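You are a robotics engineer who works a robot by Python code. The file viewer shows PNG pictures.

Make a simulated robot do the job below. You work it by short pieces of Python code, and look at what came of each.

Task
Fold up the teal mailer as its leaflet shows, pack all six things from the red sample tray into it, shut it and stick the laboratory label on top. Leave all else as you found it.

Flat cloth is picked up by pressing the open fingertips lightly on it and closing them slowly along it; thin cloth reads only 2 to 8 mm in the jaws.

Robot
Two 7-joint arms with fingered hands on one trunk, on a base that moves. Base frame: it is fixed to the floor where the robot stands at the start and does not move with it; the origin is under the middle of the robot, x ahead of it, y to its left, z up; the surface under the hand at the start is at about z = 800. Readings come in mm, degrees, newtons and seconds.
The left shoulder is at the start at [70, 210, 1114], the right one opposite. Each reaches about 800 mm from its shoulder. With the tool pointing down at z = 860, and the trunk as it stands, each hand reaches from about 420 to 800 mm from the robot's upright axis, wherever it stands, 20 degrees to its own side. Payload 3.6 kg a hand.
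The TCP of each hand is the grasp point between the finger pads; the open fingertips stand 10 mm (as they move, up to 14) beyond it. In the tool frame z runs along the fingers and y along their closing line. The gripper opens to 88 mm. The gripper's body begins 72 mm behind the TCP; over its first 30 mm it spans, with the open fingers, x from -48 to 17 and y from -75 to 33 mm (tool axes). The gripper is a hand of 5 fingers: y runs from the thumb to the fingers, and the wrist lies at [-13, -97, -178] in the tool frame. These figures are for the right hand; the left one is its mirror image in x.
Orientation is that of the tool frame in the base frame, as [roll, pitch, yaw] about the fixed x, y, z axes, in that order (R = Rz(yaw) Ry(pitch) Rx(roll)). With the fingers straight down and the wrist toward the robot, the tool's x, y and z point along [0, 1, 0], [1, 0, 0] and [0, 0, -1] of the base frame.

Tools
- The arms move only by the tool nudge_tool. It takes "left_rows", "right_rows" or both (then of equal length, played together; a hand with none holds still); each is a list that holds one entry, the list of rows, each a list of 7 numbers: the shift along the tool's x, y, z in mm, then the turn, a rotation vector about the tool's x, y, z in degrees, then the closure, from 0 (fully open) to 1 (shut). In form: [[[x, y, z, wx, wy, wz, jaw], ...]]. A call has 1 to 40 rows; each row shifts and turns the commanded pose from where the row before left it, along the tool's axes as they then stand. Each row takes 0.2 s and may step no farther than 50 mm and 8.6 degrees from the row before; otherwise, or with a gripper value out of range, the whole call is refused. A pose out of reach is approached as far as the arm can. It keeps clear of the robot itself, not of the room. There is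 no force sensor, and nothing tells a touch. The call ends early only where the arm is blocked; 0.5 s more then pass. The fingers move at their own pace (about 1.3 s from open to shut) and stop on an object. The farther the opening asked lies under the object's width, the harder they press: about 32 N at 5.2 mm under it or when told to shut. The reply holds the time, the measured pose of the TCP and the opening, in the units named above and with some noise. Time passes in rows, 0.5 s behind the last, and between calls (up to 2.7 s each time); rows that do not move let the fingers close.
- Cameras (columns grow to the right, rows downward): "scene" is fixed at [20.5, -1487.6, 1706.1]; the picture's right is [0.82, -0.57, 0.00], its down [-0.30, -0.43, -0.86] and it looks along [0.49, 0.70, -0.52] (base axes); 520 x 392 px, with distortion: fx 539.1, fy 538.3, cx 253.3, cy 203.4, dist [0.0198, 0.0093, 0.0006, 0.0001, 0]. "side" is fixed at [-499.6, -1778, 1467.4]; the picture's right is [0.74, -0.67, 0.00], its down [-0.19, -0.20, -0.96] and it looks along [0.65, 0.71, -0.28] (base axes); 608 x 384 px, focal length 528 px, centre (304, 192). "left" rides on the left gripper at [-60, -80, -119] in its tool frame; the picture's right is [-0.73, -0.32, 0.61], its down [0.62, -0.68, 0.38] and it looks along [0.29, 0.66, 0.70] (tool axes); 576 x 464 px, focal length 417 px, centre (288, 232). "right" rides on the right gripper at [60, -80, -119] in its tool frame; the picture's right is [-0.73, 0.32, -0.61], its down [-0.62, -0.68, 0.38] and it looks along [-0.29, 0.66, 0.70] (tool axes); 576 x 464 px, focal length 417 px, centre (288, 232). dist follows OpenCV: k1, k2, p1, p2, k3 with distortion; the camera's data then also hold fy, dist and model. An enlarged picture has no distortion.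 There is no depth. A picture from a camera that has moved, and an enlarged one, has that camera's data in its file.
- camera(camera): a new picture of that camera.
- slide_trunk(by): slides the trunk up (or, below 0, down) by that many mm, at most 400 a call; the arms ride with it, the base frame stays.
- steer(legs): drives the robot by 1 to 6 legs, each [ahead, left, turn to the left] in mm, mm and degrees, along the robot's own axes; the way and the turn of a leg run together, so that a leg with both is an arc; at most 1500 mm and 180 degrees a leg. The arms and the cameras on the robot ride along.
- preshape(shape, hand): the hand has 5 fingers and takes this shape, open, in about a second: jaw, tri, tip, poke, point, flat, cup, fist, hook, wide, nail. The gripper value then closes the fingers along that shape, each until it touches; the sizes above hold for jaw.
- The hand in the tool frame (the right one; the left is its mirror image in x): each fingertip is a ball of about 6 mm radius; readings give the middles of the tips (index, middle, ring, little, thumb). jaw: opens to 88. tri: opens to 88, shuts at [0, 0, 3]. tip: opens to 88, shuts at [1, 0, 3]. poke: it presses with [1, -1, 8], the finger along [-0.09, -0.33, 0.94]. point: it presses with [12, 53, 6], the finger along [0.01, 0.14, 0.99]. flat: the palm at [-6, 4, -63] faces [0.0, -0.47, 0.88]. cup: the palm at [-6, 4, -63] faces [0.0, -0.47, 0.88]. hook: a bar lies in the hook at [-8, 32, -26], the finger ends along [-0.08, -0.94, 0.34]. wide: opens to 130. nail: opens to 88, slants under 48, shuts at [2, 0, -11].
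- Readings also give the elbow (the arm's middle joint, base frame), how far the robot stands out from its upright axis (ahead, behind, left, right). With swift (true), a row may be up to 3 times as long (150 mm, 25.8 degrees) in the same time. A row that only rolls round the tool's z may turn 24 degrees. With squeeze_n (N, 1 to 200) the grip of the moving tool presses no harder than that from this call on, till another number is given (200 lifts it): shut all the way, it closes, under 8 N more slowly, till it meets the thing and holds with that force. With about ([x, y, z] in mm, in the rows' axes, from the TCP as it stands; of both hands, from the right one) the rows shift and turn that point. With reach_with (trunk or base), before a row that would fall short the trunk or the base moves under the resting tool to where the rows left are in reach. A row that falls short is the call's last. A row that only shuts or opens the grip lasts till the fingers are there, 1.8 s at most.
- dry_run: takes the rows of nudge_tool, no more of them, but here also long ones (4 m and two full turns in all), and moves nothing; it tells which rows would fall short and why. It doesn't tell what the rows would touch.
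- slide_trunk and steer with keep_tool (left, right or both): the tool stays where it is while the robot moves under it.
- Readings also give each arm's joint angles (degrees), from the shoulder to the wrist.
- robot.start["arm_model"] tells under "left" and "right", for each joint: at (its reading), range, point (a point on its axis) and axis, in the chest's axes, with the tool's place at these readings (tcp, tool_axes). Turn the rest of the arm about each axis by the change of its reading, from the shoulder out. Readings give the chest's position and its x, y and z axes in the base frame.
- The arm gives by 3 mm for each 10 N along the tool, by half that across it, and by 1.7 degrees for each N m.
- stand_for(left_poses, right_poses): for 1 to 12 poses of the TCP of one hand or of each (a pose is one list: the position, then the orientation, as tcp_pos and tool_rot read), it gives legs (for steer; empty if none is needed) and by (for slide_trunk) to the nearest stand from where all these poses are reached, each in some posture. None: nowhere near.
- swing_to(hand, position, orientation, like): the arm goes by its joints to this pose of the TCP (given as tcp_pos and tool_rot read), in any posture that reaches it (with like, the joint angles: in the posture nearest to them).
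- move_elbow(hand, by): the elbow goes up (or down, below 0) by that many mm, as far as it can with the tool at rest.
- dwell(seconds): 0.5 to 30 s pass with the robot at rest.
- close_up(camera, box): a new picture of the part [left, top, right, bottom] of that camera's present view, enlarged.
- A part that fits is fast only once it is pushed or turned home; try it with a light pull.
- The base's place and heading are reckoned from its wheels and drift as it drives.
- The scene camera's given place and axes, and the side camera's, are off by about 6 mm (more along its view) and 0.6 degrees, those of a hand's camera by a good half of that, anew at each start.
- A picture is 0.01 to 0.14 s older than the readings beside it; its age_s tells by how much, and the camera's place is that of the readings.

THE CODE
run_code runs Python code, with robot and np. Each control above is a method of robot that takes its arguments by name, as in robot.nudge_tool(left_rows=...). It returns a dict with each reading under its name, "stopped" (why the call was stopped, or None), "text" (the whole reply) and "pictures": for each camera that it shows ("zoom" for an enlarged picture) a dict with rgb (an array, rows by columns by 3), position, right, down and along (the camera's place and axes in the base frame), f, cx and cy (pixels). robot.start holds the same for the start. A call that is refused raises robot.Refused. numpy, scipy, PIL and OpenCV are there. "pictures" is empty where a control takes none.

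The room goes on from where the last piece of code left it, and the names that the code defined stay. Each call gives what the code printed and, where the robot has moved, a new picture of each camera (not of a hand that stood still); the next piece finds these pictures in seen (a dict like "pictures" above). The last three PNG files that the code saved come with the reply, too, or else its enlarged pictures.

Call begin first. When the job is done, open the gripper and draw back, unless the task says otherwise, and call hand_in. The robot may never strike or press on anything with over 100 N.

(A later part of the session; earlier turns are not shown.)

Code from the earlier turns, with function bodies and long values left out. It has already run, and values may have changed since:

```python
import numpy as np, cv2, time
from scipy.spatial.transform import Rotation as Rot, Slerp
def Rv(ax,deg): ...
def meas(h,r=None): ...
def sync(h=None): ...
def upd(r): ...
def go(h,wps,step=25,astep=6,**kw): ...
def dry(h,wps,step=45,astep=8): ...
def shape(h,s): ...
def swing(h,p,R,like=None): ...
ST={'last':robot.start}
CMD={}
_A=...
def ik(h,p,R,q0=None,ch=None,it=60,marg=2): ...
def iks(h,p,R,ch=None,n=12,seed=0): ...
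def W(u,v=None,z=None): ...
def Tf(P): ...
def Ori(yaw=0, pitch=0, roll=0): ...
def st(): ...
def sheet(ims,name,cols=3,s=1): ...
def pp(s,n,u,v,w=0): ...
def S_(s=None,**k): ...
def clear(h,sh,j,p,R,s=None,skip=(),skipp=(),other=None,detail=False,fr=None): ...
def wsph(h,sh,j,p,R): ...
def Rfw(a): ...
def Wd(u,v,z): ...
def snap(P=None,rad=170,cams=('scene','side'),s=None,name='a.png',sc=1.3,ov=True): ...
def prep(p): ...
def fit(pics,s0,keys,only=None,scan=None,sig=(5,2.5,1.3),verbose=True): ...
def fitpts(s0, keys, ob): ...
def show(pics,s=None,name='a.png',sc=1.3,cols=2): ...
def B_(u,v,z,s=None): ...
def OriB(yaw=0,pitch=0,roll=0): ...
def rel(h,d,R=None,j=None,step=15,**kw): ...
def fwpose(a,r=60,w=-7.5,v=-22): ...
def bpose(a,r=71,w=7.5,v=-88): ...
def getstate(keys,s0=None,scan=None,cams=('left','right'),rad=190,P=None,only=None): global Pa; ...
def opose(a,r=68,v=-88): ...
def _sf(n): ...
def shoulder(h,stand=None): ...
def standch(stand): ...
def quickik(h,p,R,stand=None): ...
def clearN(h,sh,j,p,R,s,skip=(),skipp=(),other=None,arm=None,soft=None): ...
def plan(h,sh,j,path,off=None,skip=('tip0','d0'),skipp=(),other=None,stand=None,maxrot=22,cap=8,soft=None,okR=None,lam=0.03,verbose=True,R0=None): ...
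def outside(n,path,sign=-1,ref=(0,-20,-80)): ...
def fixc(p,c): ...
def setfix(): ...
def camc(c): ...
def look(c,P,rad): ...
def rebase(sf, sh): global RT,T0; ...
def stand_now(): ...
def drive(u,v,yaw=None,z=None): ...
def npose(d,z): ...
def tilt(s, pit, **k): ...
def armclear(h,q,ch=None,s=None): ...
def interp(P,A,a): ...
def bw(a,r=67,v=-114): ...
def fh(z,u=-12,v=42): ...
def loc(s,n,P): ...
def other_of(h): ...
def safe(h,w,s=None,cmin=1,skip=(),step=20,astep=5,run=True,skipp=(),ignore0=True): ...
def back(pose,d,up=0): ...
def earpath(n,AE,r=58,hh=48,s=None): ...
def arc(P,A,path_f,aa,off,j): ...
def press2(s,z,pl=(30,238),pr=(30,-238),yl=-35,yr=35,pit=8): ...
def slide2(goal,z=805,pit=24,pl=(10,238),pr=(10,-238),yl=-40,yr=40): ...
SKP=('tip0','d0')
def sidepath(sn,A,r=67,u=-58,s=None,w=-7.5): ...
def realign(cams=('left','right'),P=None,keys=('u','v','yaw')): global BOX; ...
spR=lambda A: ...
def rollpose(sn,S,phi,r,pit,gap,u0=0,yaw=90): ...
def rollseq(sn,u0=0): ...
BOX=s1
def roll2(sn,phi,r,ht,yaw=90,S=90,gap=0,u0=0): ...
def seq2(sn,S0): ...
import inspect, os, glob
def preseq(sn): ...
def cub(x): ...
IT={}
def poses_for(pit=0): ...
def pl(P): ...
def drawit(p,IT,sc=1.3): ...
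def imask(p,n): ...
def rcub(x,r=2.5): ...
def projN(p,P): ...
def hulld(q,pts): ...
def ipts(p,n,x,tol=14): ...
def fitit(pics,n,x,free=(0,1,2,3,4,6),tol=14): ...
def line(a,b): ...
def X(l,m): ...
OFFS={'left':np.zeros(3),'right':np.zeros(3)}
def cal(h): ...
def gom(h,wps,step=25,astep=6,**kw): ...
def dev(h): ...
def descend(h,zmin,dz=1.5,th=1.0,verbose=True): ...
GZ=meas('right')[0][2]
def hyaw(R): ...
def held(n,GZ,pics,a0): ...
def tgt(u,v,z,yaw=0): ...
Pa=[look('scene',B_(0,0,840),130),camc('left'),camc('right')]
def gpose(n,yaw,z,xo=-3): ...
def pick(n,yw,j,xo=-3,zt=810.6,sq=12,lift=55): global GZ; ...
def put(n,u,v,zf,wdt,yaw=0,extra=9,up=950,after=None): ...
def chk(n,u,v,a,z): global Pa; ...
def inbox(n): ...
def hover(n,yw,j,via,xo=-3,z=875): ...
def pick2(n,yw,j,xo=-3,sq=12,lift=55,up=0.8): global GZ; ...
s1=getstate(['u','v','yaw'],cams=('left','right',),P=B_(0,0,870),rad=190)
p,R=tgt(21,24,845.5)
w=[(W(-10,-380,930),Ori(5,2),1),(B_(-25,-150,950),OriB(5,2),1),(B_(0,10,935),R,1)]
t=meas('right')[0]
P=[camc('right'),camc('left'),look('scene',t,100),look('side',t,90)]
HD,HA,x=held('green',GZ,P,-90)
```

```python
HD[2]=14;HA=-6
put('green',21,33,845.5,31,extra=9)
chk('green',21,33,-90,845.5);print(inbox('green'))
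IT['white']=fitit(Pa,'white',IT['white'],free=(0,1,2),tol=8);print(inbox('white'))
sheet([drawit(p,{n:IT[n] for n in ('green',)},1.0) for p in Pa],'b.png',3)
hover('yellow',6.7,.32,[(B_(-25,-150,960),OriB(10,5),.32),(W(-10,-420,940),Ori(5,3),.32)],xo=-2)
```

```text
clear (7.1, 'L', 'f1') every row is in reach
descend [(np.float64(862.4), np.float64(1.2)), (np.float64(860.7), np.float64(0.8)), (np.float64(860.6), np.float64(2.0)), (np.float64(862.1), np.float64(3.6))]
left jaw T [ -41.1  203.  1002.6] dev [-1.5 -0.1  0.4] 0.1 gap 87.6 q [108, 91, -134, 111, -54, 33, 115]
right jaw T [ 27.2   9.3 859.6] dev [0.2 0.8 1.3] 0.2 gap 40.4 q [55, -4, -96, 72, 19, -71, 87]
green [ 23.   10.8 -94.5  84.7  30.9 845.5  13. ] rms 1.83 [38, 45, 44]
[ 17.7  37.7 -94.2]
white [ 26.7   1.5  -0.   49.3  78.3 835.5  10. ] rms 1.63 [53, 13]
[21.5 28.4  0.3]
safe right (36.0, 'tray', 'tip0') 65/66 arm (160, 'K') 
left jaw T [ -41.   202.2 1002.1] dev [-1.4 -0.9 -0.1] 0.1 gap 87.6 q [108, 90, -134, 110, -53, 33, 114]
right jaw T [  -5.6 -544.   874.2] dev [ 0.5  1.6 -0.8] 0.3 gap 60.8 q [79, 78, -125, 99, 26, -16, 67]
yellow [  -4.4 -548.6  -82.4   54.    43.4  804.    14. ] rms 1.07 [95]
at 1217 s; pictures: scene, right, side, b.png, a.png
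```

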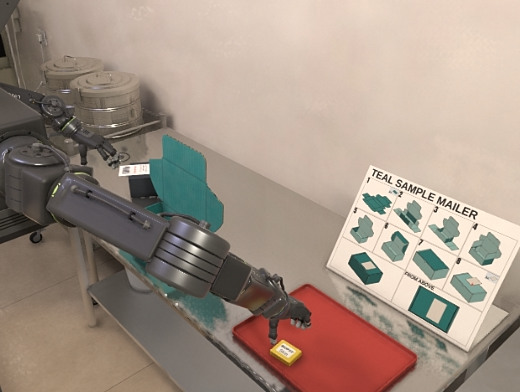

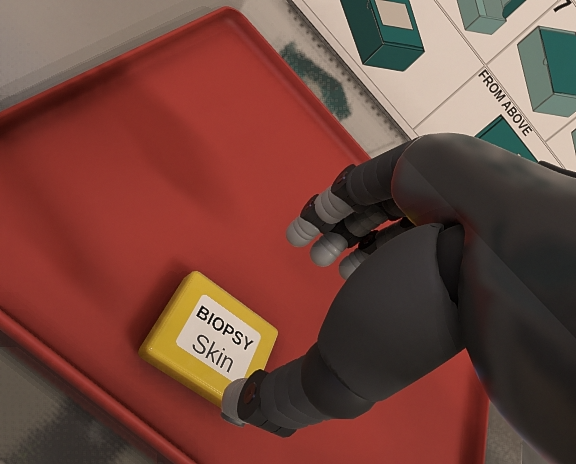

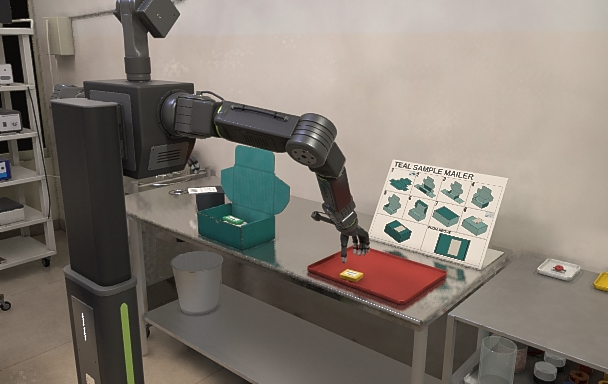

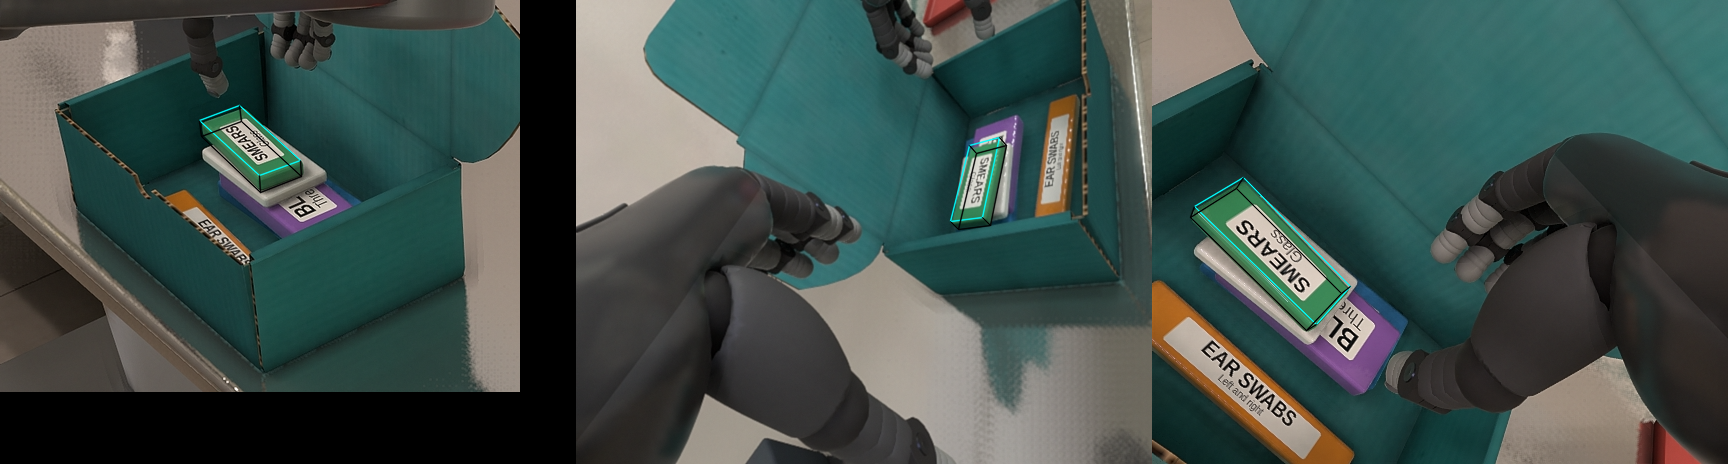

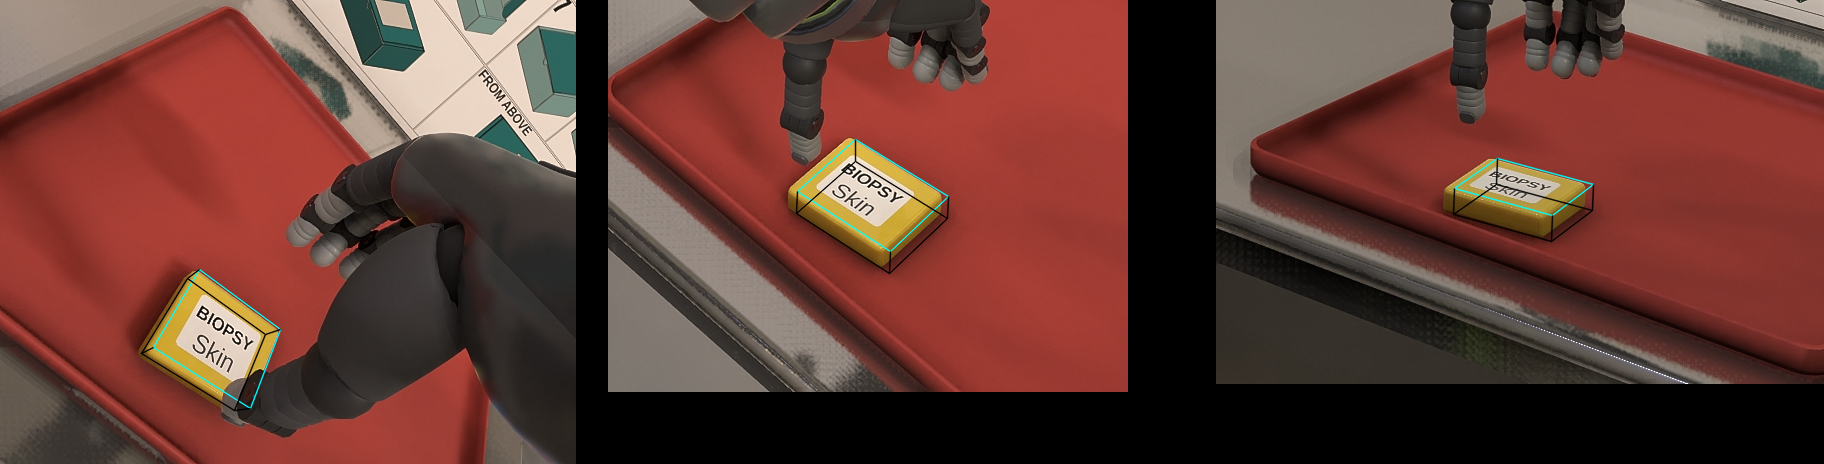

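```python
IT['yellow'][:2]=[-3.5,-547]
P=pick('yellow',7,.32,xo=-1,zt=810.3,sq=10)
HD,HA,x=held('yellow',GZ,P[:1],-90)
sheet([drawit(p,{'yellow':x},1.0) for p in P],'b.png',3)
assert 34<ST['last']['right_finger_gap']<48
p,R=tgt(22,-39,835.5)
w=[(W(-10,-400,930),Ori(5,2),1),(B_(-25,-150,950),OriB(5,2),1),(B_(0,-30,935),R,1)]
safe('right',w,step=14,astep=4);cal('right');st()
t=meas('right')[0];P=[camc('right'),camc('left'),look('scene',t,100),look('side',t,90)]
HD,HA,x=held('yellow',GZ,P,-90);sheet([drawit(p,{'yellow':x},1.0) for p in P],'a.png',2)
```

```text
dev [-0.5 -0.9  0.5] tips z [np.float64(810.8), np.float64(811.9), np.float64(814.4), np.float64(824.9), np.float64(811.8)]
left jaw T [ -41.   202.3 1002.1] dev [-1.4 -0.9 -0.1] 0.1 gap 87.6 q [108, 90, -134, 110, -53, 33, 114]
right jaw T [  -4.2 -546.9  814.5] dev [-0.1  1.3 -1.4] 0.3 gap 38.4 q [58, 71, -110, 88, 10, -11, 81]
gap 38.3
yellow [  -6.7 -548.8  -83.3   54.    43.4  858.4   14. ] rms 2.49 [78]
in hand [-1.4 -3.4 11. ] -0.4
safe right (34.9, 'tray', 'tip0') 0/65 arm (154, 'K') 
left jaw T [ -40.4  203.9 1000.6] dev [-0.8  0.8 -1.6] 0.0 gap 87.6 q [109, 91, -134, 111, -54, 34, 116]
right jaw T [  5.2 -56.3 937.3] dev [0.2 0.5 2.3] 0.5 gap 37.9 q [86, 3, -118, 100, 42, -74, 115]
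yellow [  1.3 -56.8 -89.8  54.   43.4 926.3  14. ] rms 2.4 [54, 29, 58, 67]
in hand [-0.6 -3.9 11. ] 0.0
at 1235 s; pictures: scene, right, side, b.png, a.png
```

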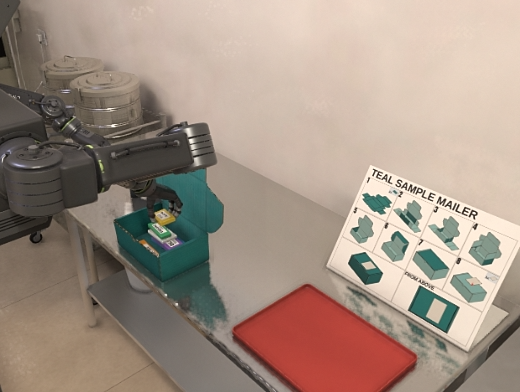

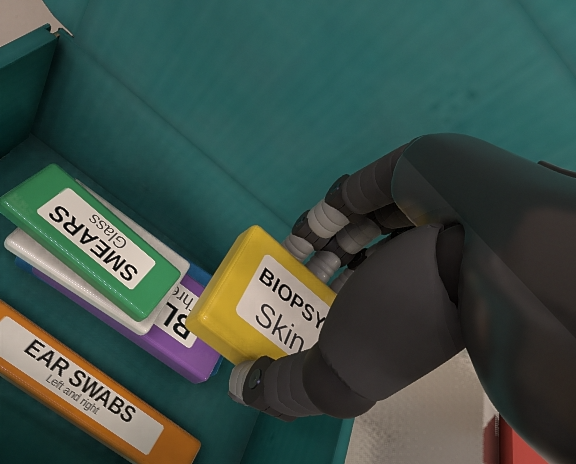

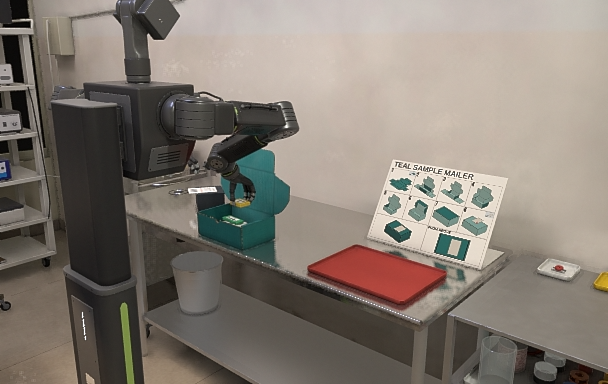

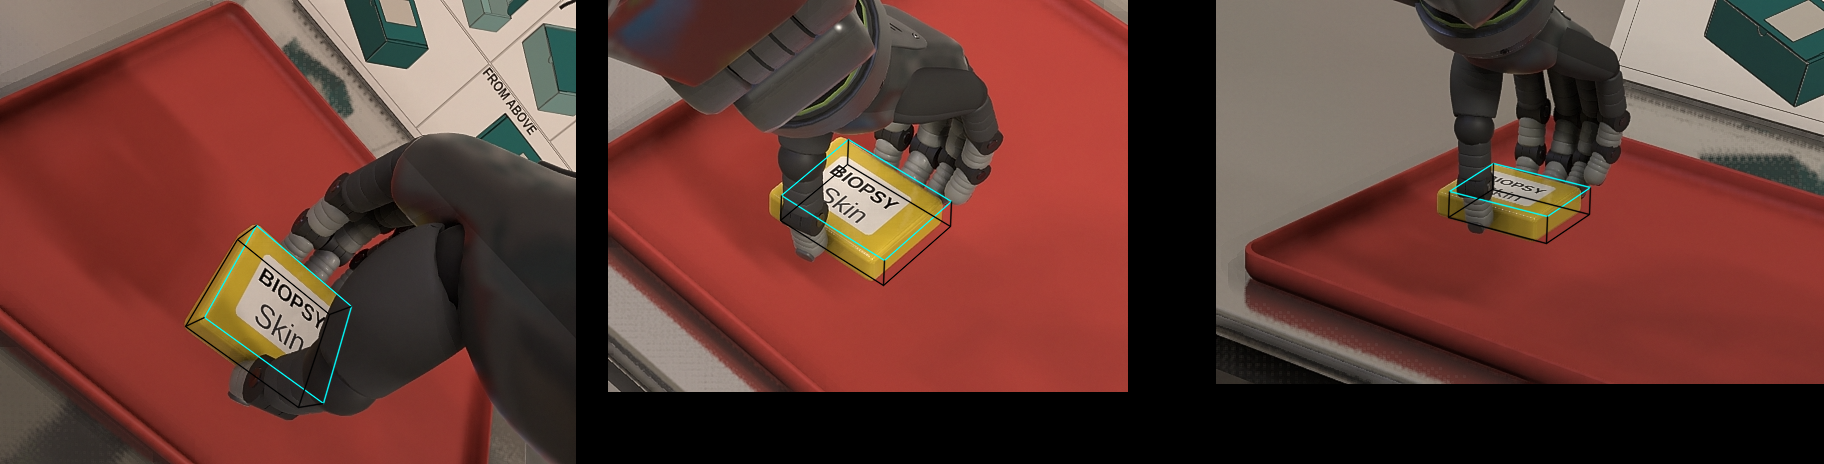

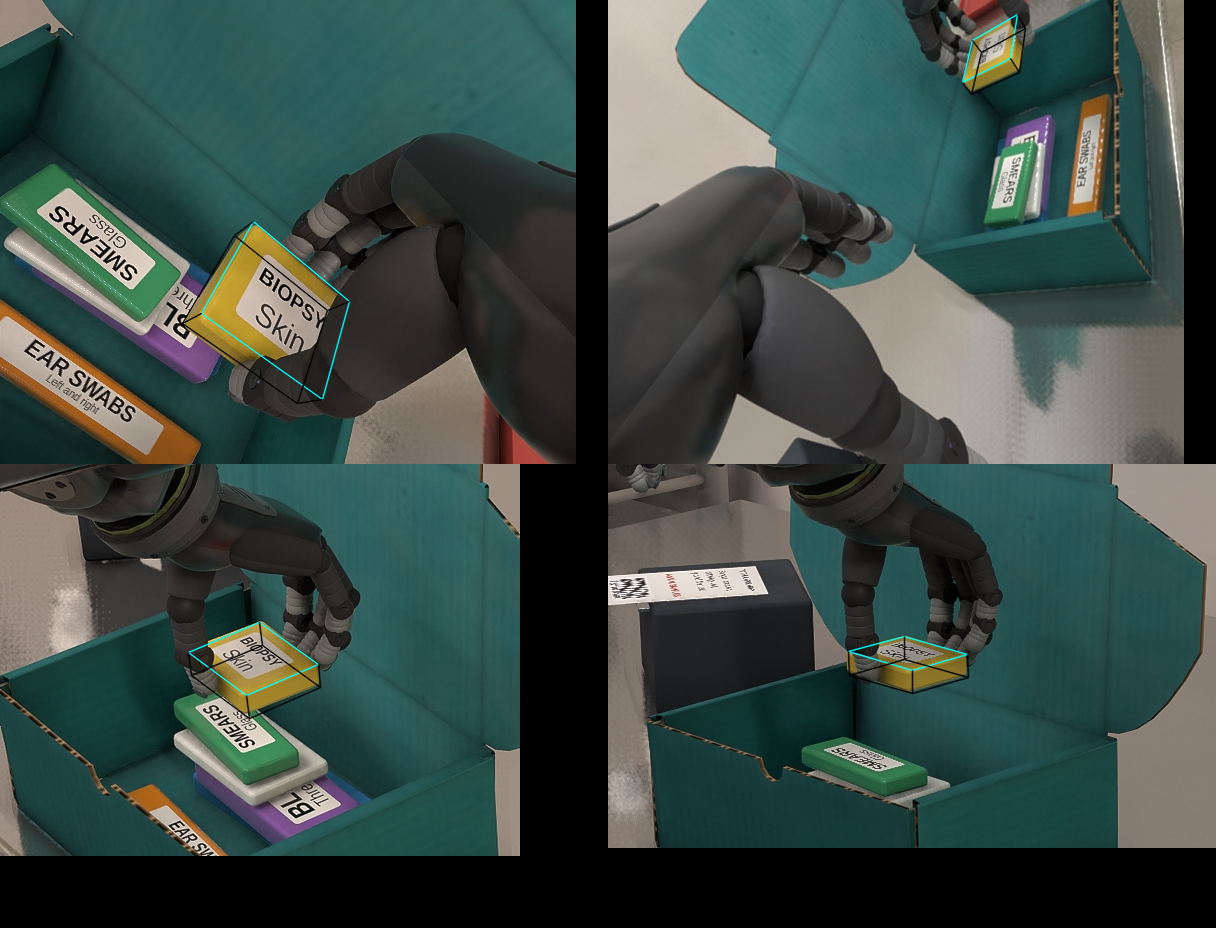

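```python
HD[1]=-2.5
p,R=tgt(22,-44,835.5)
gom('right',[(np.r_[p[:2],905],R,None,15),(p+[0,0,26],R,None,10),(p+[0,0,18],R,None,4)]);cal('right')
gom('right',[(p+[0,0,4],R,None),(p+[0,0,2.5]+Wd(0,5.5,0),R,None)],2.5);print(dev('right').round(1))
descend('right',p[2]-1,1.3,2.5)
go('right',[(None,None,1-51/88)]);upd(robot.dwell(seconds=.5));st()
q=CMD['right'][0];go('right',[(q+[0,0,26],None,None,5),(np.r_[q[:2],925],None,None,15),(B_(-15,-50,960),None,0,15)])
chk('yellow',22,-39,-90,835.5);print(inbox('yellow'))
s1=getstate(['u','v','yaw','F','B','L'],cams=('left','right',),P=B_(0,0,900),rad=200);BOX.update(s1)
sheet([p['rgb'] for p in Pa],'a.png',2,1.3)
```

```text
[-0.  -3.  -1.2]
descend [(np.float64(846.4), np.float64(-1.3)), (np.float64(845.4), np.float64(-1.0)), (np.float64(845.6), np.float64(0.1))]
left jaw T [ -40.4  203.9 1000.6] dev [-0.8  0.8 -1.6] 0.1 gap 87.6 q [109, 91, -134, 111, -54, 33, 115]
right jaw T [ 29.5 -67.7 845.8] dev [ 0.6 -1.7  2.1] 0.3 gap 52.3 q [71, 2, -120, 82, 31, -66, 111]
yellow [ 25.5 -68.7 -91.   54.   43.4 835.5  14. ] rms 1.81 [36, 40, 73]
[ 20.6 -41.8 -90.7]
{'u': 5.47, 'v': -26.66, 'yaw': -0.31, 'F': 87.44, 'B': 86.55, 'L': -0.61} 2458
at 1248 s; pictures: scene, right, side, a.png
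```

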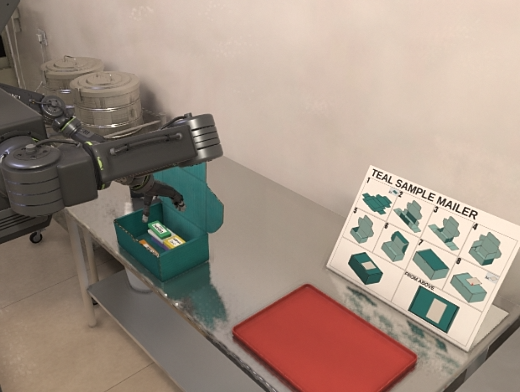

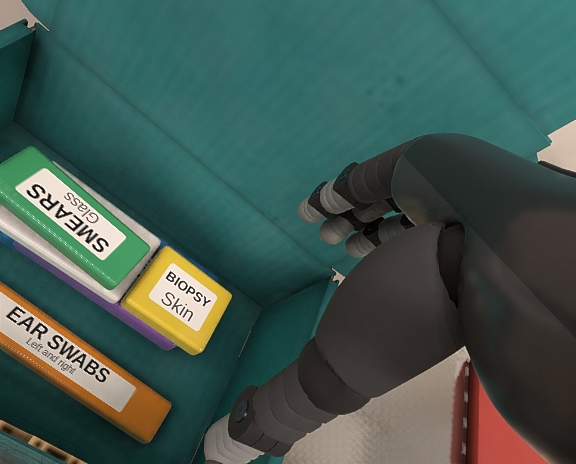

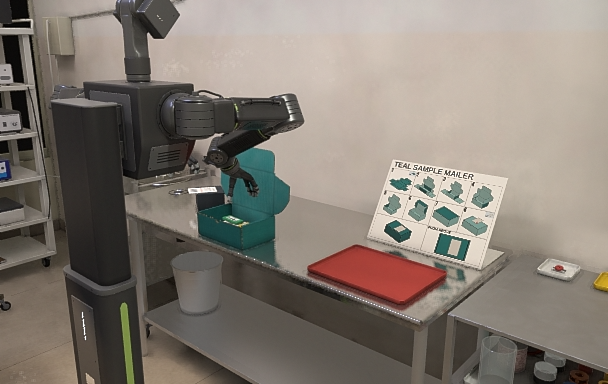

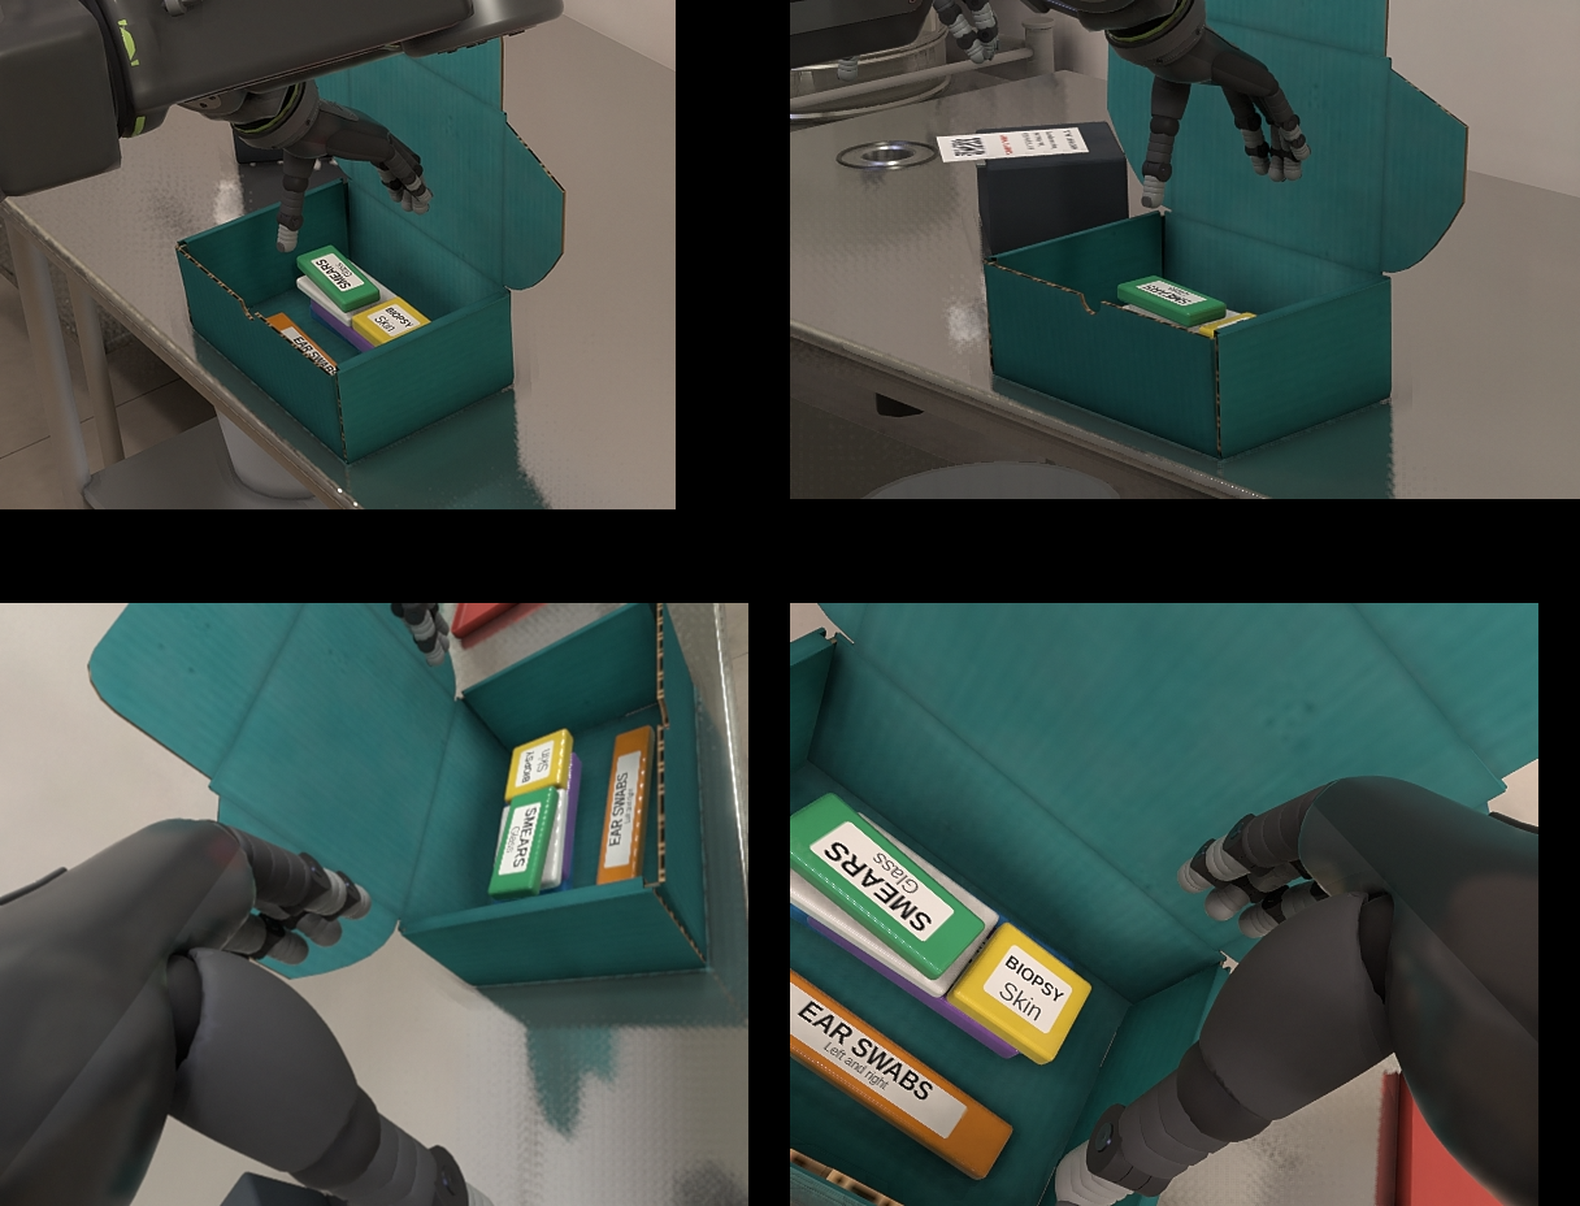

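```python
print(SKP)
def dpath(sn,A,ul=222,r=54,s=None,w=-7.5):
    sv=1 if sn=='L' else -1
    return [(pp(S_(s,**{'D'+sn:a}),'D'+sn,ul,sv*(107+r),w),S_(s,**{'D'+sn:a})) for a in A]
A=[0,15,30,45,60,75,90,105,120,135,145]
t0=time.time()
for stand in [(-520,-25,1258,0),(-470,-25,1200,0),(-560,-25,1200,0)]:
    for vh in (-25,):
        ph,Rh=B_(-80,vh,850),OriB(0,0)
        print(stand,vh,'hold reach',[round(o[0]) for o in iks('left',ph,Rh,standch(stand),n=5)][:1])
        oth=wsph('left','jaw',1.0,ph,Rh)
        PL=plan('right','poke',0,dpath('R',A),skip=SKP,other=oth,stand=stand,maxrot=20)
print(time.time()-t0)
```

```text
('tip0', 'd0')
(-520, -25, 1258, 0) -25 hold reach [2]
right poke 0 clear [4, 5, 7, 8, 8, 8, 8, 8, 8, 8, 8] reach [8, 11, 16, 24, 32, 39, 42, 45, 45, 44, 43] rot [5, 3, 3, 3, 3, 3, 2, 2, 1, 1]
     z[0.02, 1.0, -0.05] y[1.0, -0.02, 0.06] -> z[0.25, 0.97, -0.02] y[0.96, -0.24, 0.14] -> z[0.4, 0.92, 0.0] y[0.91, -0.4, 0.11]
(-470, -25, 1200, 0) -25 hold reach []
right poke 0 clear [5, 7, 8, 8, 8, 8, 8, 8, 8, 8, 8] reach [22, 28, 35, 43, 50, 56, 61, 64, 70, 71, 71] rot [2, 3, 4, 4, 3, 3, 3, 4, 3, 3]
     z[-0.11, 0.99, -0.01] y[0.98, 0.11, 0.16] -> z[0.13, 0.99, -0.06] y[0.98, -0.12, 0.17] -> z[0.39, 0.92, -0.06] y[0.91, -0.38, 0.18]
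(-560, -25, 1200, 0) -25 hold reach []
right poke 0 clear [3, 5, 7, 8, 8, 8, 8, 8, 8, 8, 8] reach [7, 11, 18, 26, 34, 40, 44, 46, 46, 46, 45] rot [4, 3, 3, 3, 3, 2, 2, 2, 2, 2]
     z[0.02, 1.0, -0.06] y[1.0, -0.02, 0.06] -> z[0.24, 0.97, -0.04] y[0.96, -0.23, 0.14] -> z[0.39, 0.92, -0.02] y[0.91, -0.39, 0.14]
53.179728507995605
at 1248 s; pictures: none, as the robot has not moved
```

```python
for stand in [(-520,-25,1258,0),(-480,-25,1290,0),(-520,-25,1200,0)]:
    for roll in (0,-15,-30,-45):
        out=[]
        for vh in (-30,25):
            ph,Rh=B_(-79.5,vh,855),OriB(0,0,roll) if 'roll' in inspect.signature(OriB).parameters else None
            o=iks('left',ph,Rh,standch(stand),n=5)
            out.append((vh,round(o[0][0]) if o else None,clear('left','jaw',.9,ph,Rh,BOX,detail=True,skip=('tip0','tip1','tip2','tip4','d0','d1','d2','d4','tip3','d3'))[0]))
        print(stand,roll,out)
```

```text
(-520, -25, 1258, 0) 0 [(-30, 2, (7.2, 'F', 'f0')), (25, 13, (7.2, 'F', 'f0'))]
(-520, -25, 1258, 0) -15 [(-30, 21, (7.3, 'F', 'f0')), (25, 17, (7.3, 'F', 'f0'))]
(-520, -25, 1258, 0) -30 [(-30, 24, (7.3, 'F', 'f0')), (25, 16, (7.3, 'F', 'f0'))]
(-520, -25, 1258, 0) -45 [(-30, 8, (-5.1, 'F', 'palm')), (25, 15, (-5.1, 'F', 'palm'))]
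(-480, -25, 1290, 0) 0 [(-30, 4, (7.2, 'F', 'f0')), (25, 2, (7.2, 'F', 'f0'))]
(-480, -25, 1290, 0) -15 [(-30, 2, (7.3, 'F', 'f0')), (25, None, (7.3, 'F', 'f0'))]
(-480, -25, 1290, 0) -30 [(-30, 21, (7.3, 'F', 'f0')), (25, 18, (7.3, 'F', 'f0'))]
(-480, -25, 1290, 0) -45 [(-30, 8, (-5.1, 'F', 'palm')), (25, 18, (-5.1, 'F', 'palm'))]
(-520, -25, 1200, 0) 0 [(-30, None, (7.2, 'F', 'f0')), (25, None, (7.2, 'F', 'f0'))]
(-520, -25, 1200, 0) -15 [(-30, 18, (7.3, 'F', 'f0')), (25, 9, (7.3, 'F', 'f0'))]
(-520, -25, 1200, 0) -30 [(-30, 20, (7.3, 'F', 'f0')), (25, 13, (7.3, 'F', 'f0'))]
(-520, -25, 1200, 0) -45 [(-30, 8, (-5.1, 'F', 'palm')), (25, 13, (-5.1, 'F', 'palm'))]
at 1248 s; pictures: none, as the robot has not moved
```

```python
safe('right',[(B_(-50,-150,985),OriB(15,8),0),(B_(-70,-330,990),OriB(35,15),0)])
s=stand_now();d=Rv([0,0,1],-s[3])@np.array([-505-s[0],-27-s[1],0]);print(d)
r=upd(robot.steer(legs=[[float(d[0]),float(d[1]),0]],keep_tool='left'))
upd(robot.slide_trunk(by=float(1245-stand_now()[2]),keep_tool='both'));upd(robot.dwell(seconds=.5));sync();print(stand_now());st()
realign()
s1=getstate(['u','v','yaw','F','B','L','K','DL','DR'],cams=('left','right',),P=B_(0,0,930),rad=220);BOX.update(s1)
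show(Pa,BOX)
```

```text
safe right (44.6, 'L', 'f1') 0/37 arm (175, 'K') 
[-52.97 105.27   0.  ]
[-506.5  -26.4 1249.     0.3]
left jaw T [ -41.9  203.5 1001.7] dev [0. 0. 0.] 0.0 gap 87.6 q [116, 71, -138, 116, -66, 22, 145]
right jaw T [-122.  -251.8  989.8] dev [0. 0. 0.] 0.0 gap 81.3 q [96, 92, -124, 141, 33, -26, 43]
{'u': 6.6, 'v': -24.63, 'yaw': -0.26} 1297
{'u': 4.68, 'v': -27.09, 'yaw': -0.02} 1250
drift -1.9 -2.5 0.24
{'u': 6.11, 'v': -24.53, 'yaw': -0.31, 'F': 88.1, 'B': 86.08, 'L': -0.33, 'K': 0.1, 'DL': 0.76, 'DR': 0.36} 2589
at 1263 s; pictures: scene, right, side, a.png
```

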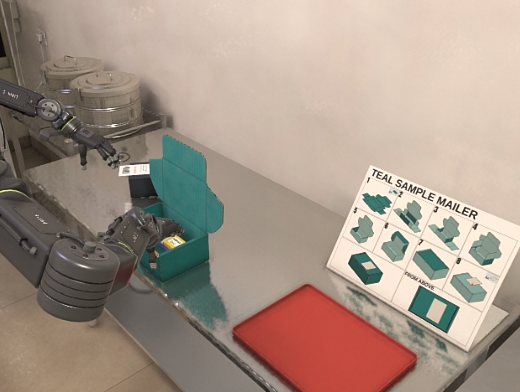

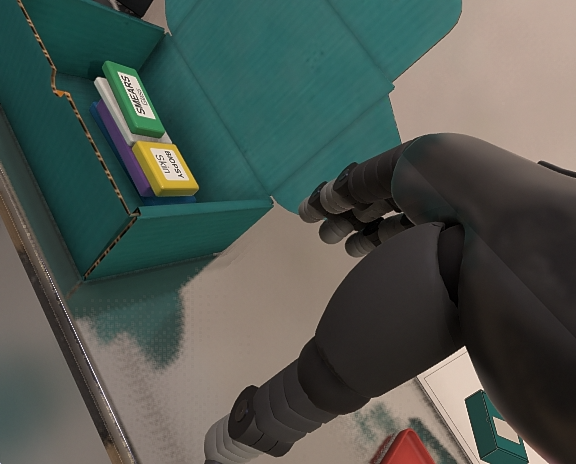

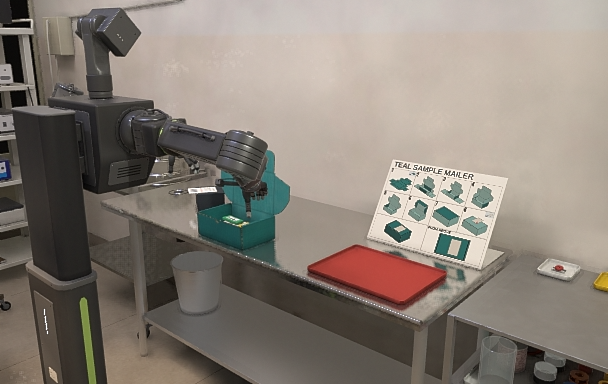

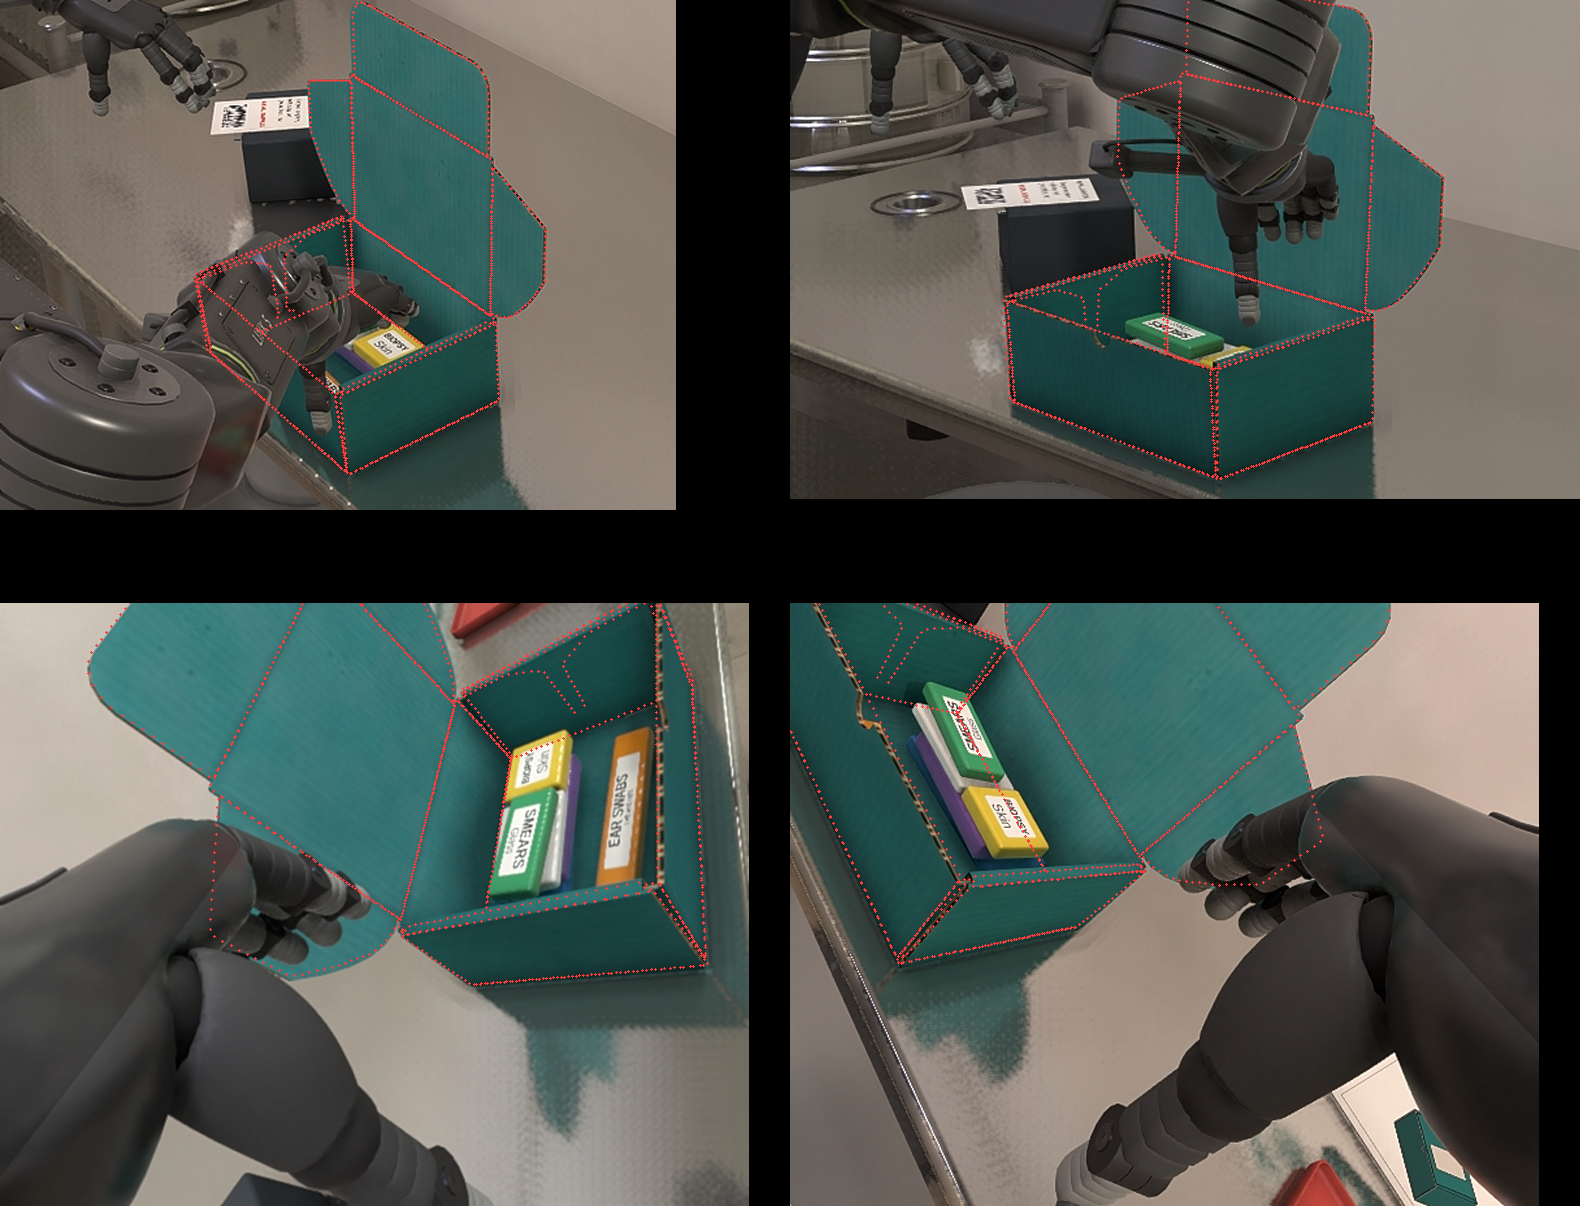

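```python
BOX.update(K=0,DL=0,DR=0)
HOLD={'left':(B_(-79,-30,852),OriB(0,0,-20)),'right':(B_(-79,30,852),OriB(0,0,20))}
oth=wsph('left','jaw',1.0,*HOLD['left'])
A=[0,15,30,45,60,75,90,105,120,135,150]
PL=plan('right','poke',0,dpath('R',A),skip=SKP,other=oth,maxrot=20)
pre=(PL[0][0]+Wd(8,-60,0),PL[0][1],0)
print(np.round(Tf(pre[0])))
safe('right',[(B_(-80,-330,1000),OriB(40,20),0)])
shape('right','poke')
w=[(B_(0,-340,990),Rot.from_matrix(np.array([CMD['right'][1],pre[1]])).mean().as_matrix(),0),(pre[0]+Wd(0,-50,10),pre[1],0),pre]
print(dry('right',w+PL)[:400])
safe('right',w,run=False)
```

```text
right poke 0 clear [4, 6, 7, 8, 8, 8, 8, 8, 8, 8, 8] reach [8, 13, 22, 31, 39, 46, 49, 52, 53, 53, 52] rot [3, 4, 4, 4, 3, 2, 2, 2, 3, 3]
     z[-0.01, 1.0, -0.01] y[0.99, 0.02, 0.13] -> z[0.27, 0.96, -0.02] y[0.95, -0.27, 0.16] -> z[0.47, 0.88, -0.03] y[0.88, -0.46, 0.12]
[ 108. -248.  944.]
safe right (132.9, 'SR', 'tip0') 0/15 arm (290, 'tray') 
every row is in reach
right fingertips at the last pose, as now bent (base frame): [[583.0, -354.0, 948.0], [561.0, -388.0, 940.0], [557.0, -395.0, 926.0], [555.0, -400.0, 916.0], [565.0, -385.0, 957.0]]
safe right (37.1, 'DR', 'tip0') 34/35 arm (53, 'tray')
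at 1269 s; pictures: scene, right, side
```

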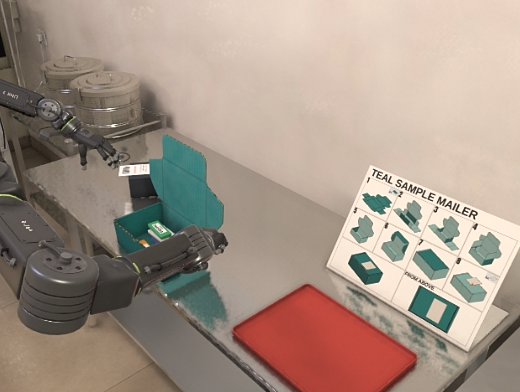

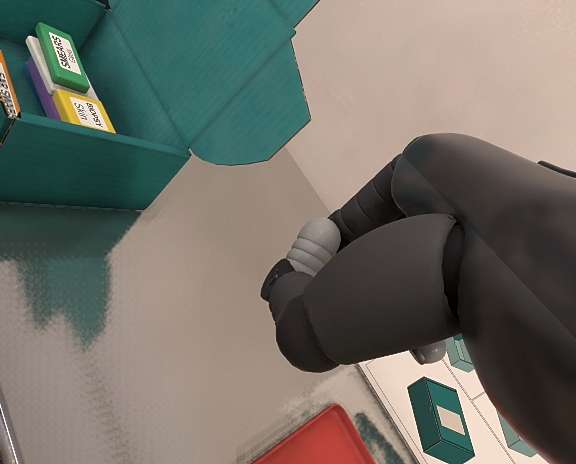

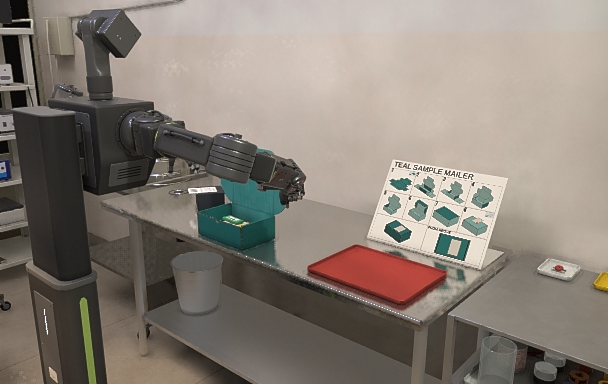

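```python
safe('right',w);print(Tf(ST['last']['right_elbow']).round())
ph,Rh=HOLD['left']
wl=[(B_(-70,60,985),OriB(-20,5,-15),.55),(ph+[0,0,65]+Wd(0,15,0),Rh,.55)]
print(dry('left',wl+[(ph,Rh,.55)])[:200])
safe('left',wl);cal('left')
safe('left',[(ph-OFFS['left'],Rh,.55)],step=10);st()
Pa=[look('scene',B_(0,-40,900),200),look('side',B_(0,-40,900),170),camc('left'),camc('right')]
show(Pa,BOX)
```

```text
safe right (37.1, 'DR', 'tip0') 34/35 arm (53, 'tray') 
[-242. -372. 1049.]
left hand would fall short: row 1, 2, 3 (row 1: joint 6, 7 at its end (1 is at the shoulder); short by 109.0 mm and 24.0 degrees; another posture of the arm reaches the last pose; with reach_with the 
safe left (27.3, 'F', 'tip2') 34/35 arm (178, 'F') left hand would fall short: row 1, 2 (row 1: joint 6, 7 at its end (1 is at the shoulder); short by 109.0 mm and 24.0 degrees; another posture of the arm reaches the last pose; with reach_with the robot looks for a place from which the rows are in reach)
Traceback (most recent call last):
  File "code165", line 5, in <module>
    safe('left',wl);cal('left')
    ~~~~^^^^^^^^^^^
  File "code70", line 15, in safe
    if not ok: raise RuntimeError('not safe')
               ^^^^^^^^^^^^^^^^^^^^^^^^^^^^^^
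RuntimeError: not safe
at 1274 s; pictures: scene, right, side
```

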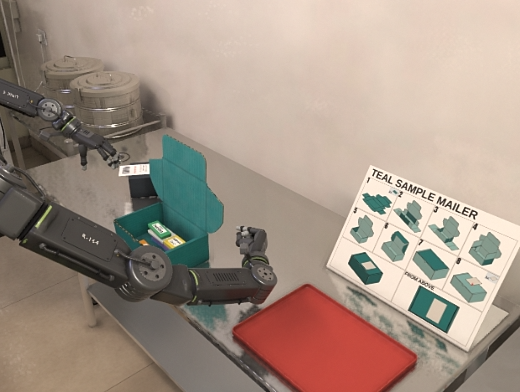

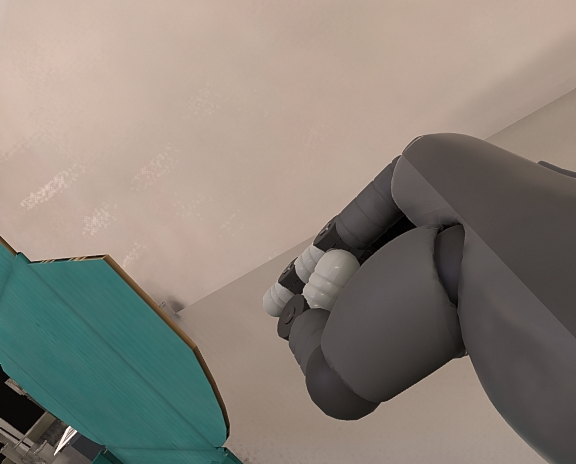

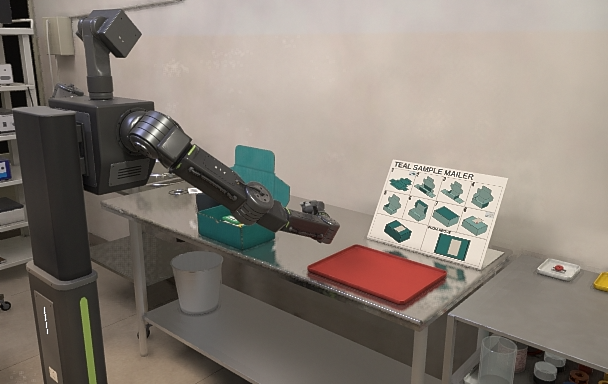

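```python
r=upd(robot.move_elbow(hand='left',by=-200));print(Tf(r['left_elbow']).round());st()
print(dry('left',wl+[(ph,Rh,.55)])[:300])
print([(round(m),q.round().tolist()) for m,q in iks('left',ph,Rh,n=10)][:4])
```

```text
[-360.  439. 1082.]
left jaw T [ -39.6  206.3 1001. ] dev [-0.6  0.2 -0.7] 0.0 gap 87.6 q [16, 55, -14, 116, -99, 65, 154]
right poke T [ 109.2 -248.5  945.2] dev [ 0.9 -0.4  1.6] 0.2 gap 0.1 q [40, 30, -35, 35, 152, -66, -32]
left hand would fall short: row 1, 2, 3 (row 1: joint 6, 7 at its end (1 is at the shoulder); short by 109.0 mm and 24.0 degrees; another posture of the arm reaches the last pose; with reach_with the robot looks for a place from which the rows are in reach)
left fingertips at the last pose, as now b
[(3, [-8.0, -20.0, -17.0, 110.0, -11.0, -67.0, 15.0]), (3, [-8.0, -20.0, -17.0, 110.0, -11.0, -67.0, 14.0])]
at 1277 s; pictures: scene, side
```

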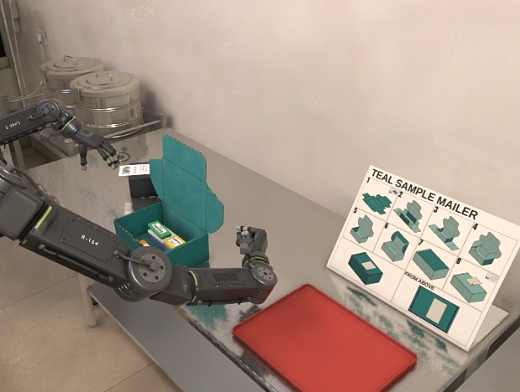

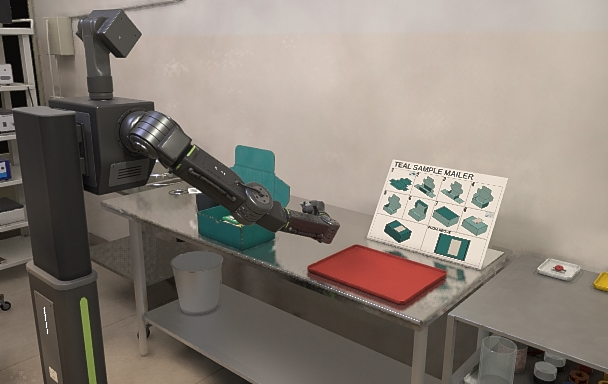

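```python
def ikb(h,p,R,ch=None,n=25):
    out=[(m,q) for m,q in iks(h,p,R,ch,n=n,seed=3)]
    for q0 in ([70,21,-114,84,25,-48,90],[50,30,-80,90,30,-55,50],[40,40,-50,80,80,-50,0]):
        q,e=ik(h,p,R,q0,ch)
        if e<1: rg=_A[h]['rng'];out.append((float(np.min(np.minimum(q-rg[:,0],rg[:,1]-q))),q))
    out.sort(key=lambda x:-x[0]);return out
for nm,(p,R) in {'hold':(ph,Rh),'above':wl[1][:2],'w0':wl[0][:2],'free':(B_(-80,260,1020),OriB(-25,20,-10)),'free2':(B_(-60,200,1020),OriB(-25,15,-15))}.items():
    print(nm,[(round(m),q.round().astype(int).tolist()) for m,q in ikb('left',p,R)][:3])
```

```text
hold [(17, [63, 26, -106, 110, 14, -64, 114]), (13, [36, 26, -75, 110, 8, -68, 88]), (12, [35, 26, -74, 110, 8, -69, 86])]
above [(13, [71, 31, -103, 120, 22, -68, 113]), (7, [51, 31, -82, 120, 18, -74, 95]), (5, [66, 31, -98, 120, -159, 70, -71])]
w0 [(15, [88, 49, -110, 129, 34, -49, 89]), (15, [52, 48, -69, 129, 37, -64, 64]), (15, [77, 50, -97, 129, 36, -54, 80])]
free [(12, [15, 94, -38, 132, 44, -16, 50]), (12, [-50, 85, 31, 132, 55, -21, 35]), (12, [-22, 69, 12, 132, 64, -37, 16])]
free2 [(14, [5, 51, -6, 130, 59, -60, 19]), (14, [5, 49, -5, 130, 58, -63, 17]), (14, [12, 66, -20, 130, 59, -47, 29])]
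at 1277 s; pictures: none, as the robot has not moved
```

```python
pf,Rf=B_(-70,300,1020),OriB(-30,22,-10)
safe('left',[(pf,Rf,0)]);st()
swing('left',pf,Rf,like=[70,75,-95,120,50,-30,20]);st()
wl=[(B_(-70,180,1010),OriB(-25,12,-15),.3),(B_(-70,60,985),OriB(-20,5,-15),.55),(ph+[0,0,65]+Wd(0,15,0),Rh,.55)]
print(dry('left',wl+[(ph,Rh,.55)])[:200])
safe('left',wl);cal('left')
safe('left',[(ph-OFFS['left'],Rh,.55)],step=10);st()
Pa=[look('scene',B_(0,-40,900),200),look('side',B_(0,-40,900),170),camc('left'),camc('right')]
show(Pa,BOX)
```

```text
safe left (90.9, 'DL', 'tip2') 0/10 arm (272, 'DL') 
left jaw T [ -62.9  274.8 1020.6] dev [-0.6 -1.   0.6] 0.2 gap 87.6 q [-17, 55, 20, 123, -98, 50, 168]
right poke T [ 109.1 -248.5  945.3] dev [ 0.8 -0.4  1.7] 0.2 gap 0.1 q [40, 30, -35, 34, 152, -66, -32]
left jaw T [ -61.4  276.3 1020.9] dev [0.9 0.5 0.9] 0.2 gap 87.6 q [52, 95, -73, 123, 106, -12, -17]
right poke T [ 109.5 -248.7  945.3] dev [ 1.2 -0.7  1.7] 0.3 gap 0.1 q [40, 30, -35, 36, 152, -65, -32]
every row is in reach
left fingertips at the last pose, as now bent (base frame): [[491.0, -334.0, 852.0], [489.0, -321.0, 846.0], [489.0, -308.0, 844.0], [484.0, -290.0, 855.0], [391.0, -340.0, 851.0
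safe left (27.3, 'F', 'tip2') 44/45 arm (177, 'F') 
safe left (14.9, 'F', 'tip4') 4/9 arm (122, 'F') 
left jaw T [-70.7 -52.5 852.2] dev [1.2 0.2 0. ] 0.2 gap 39.3 q [38, 27, -78, 110, 8, -68, 90]
right poke T [ 108.6 -249.   943.9] dev [ 0.4 -1.   0.3] 0.3 gap 0.1 q [40, 30, -35, 34, 152, -66, -32]
at 1292 s; pictures: scene, left, side, a.png
```

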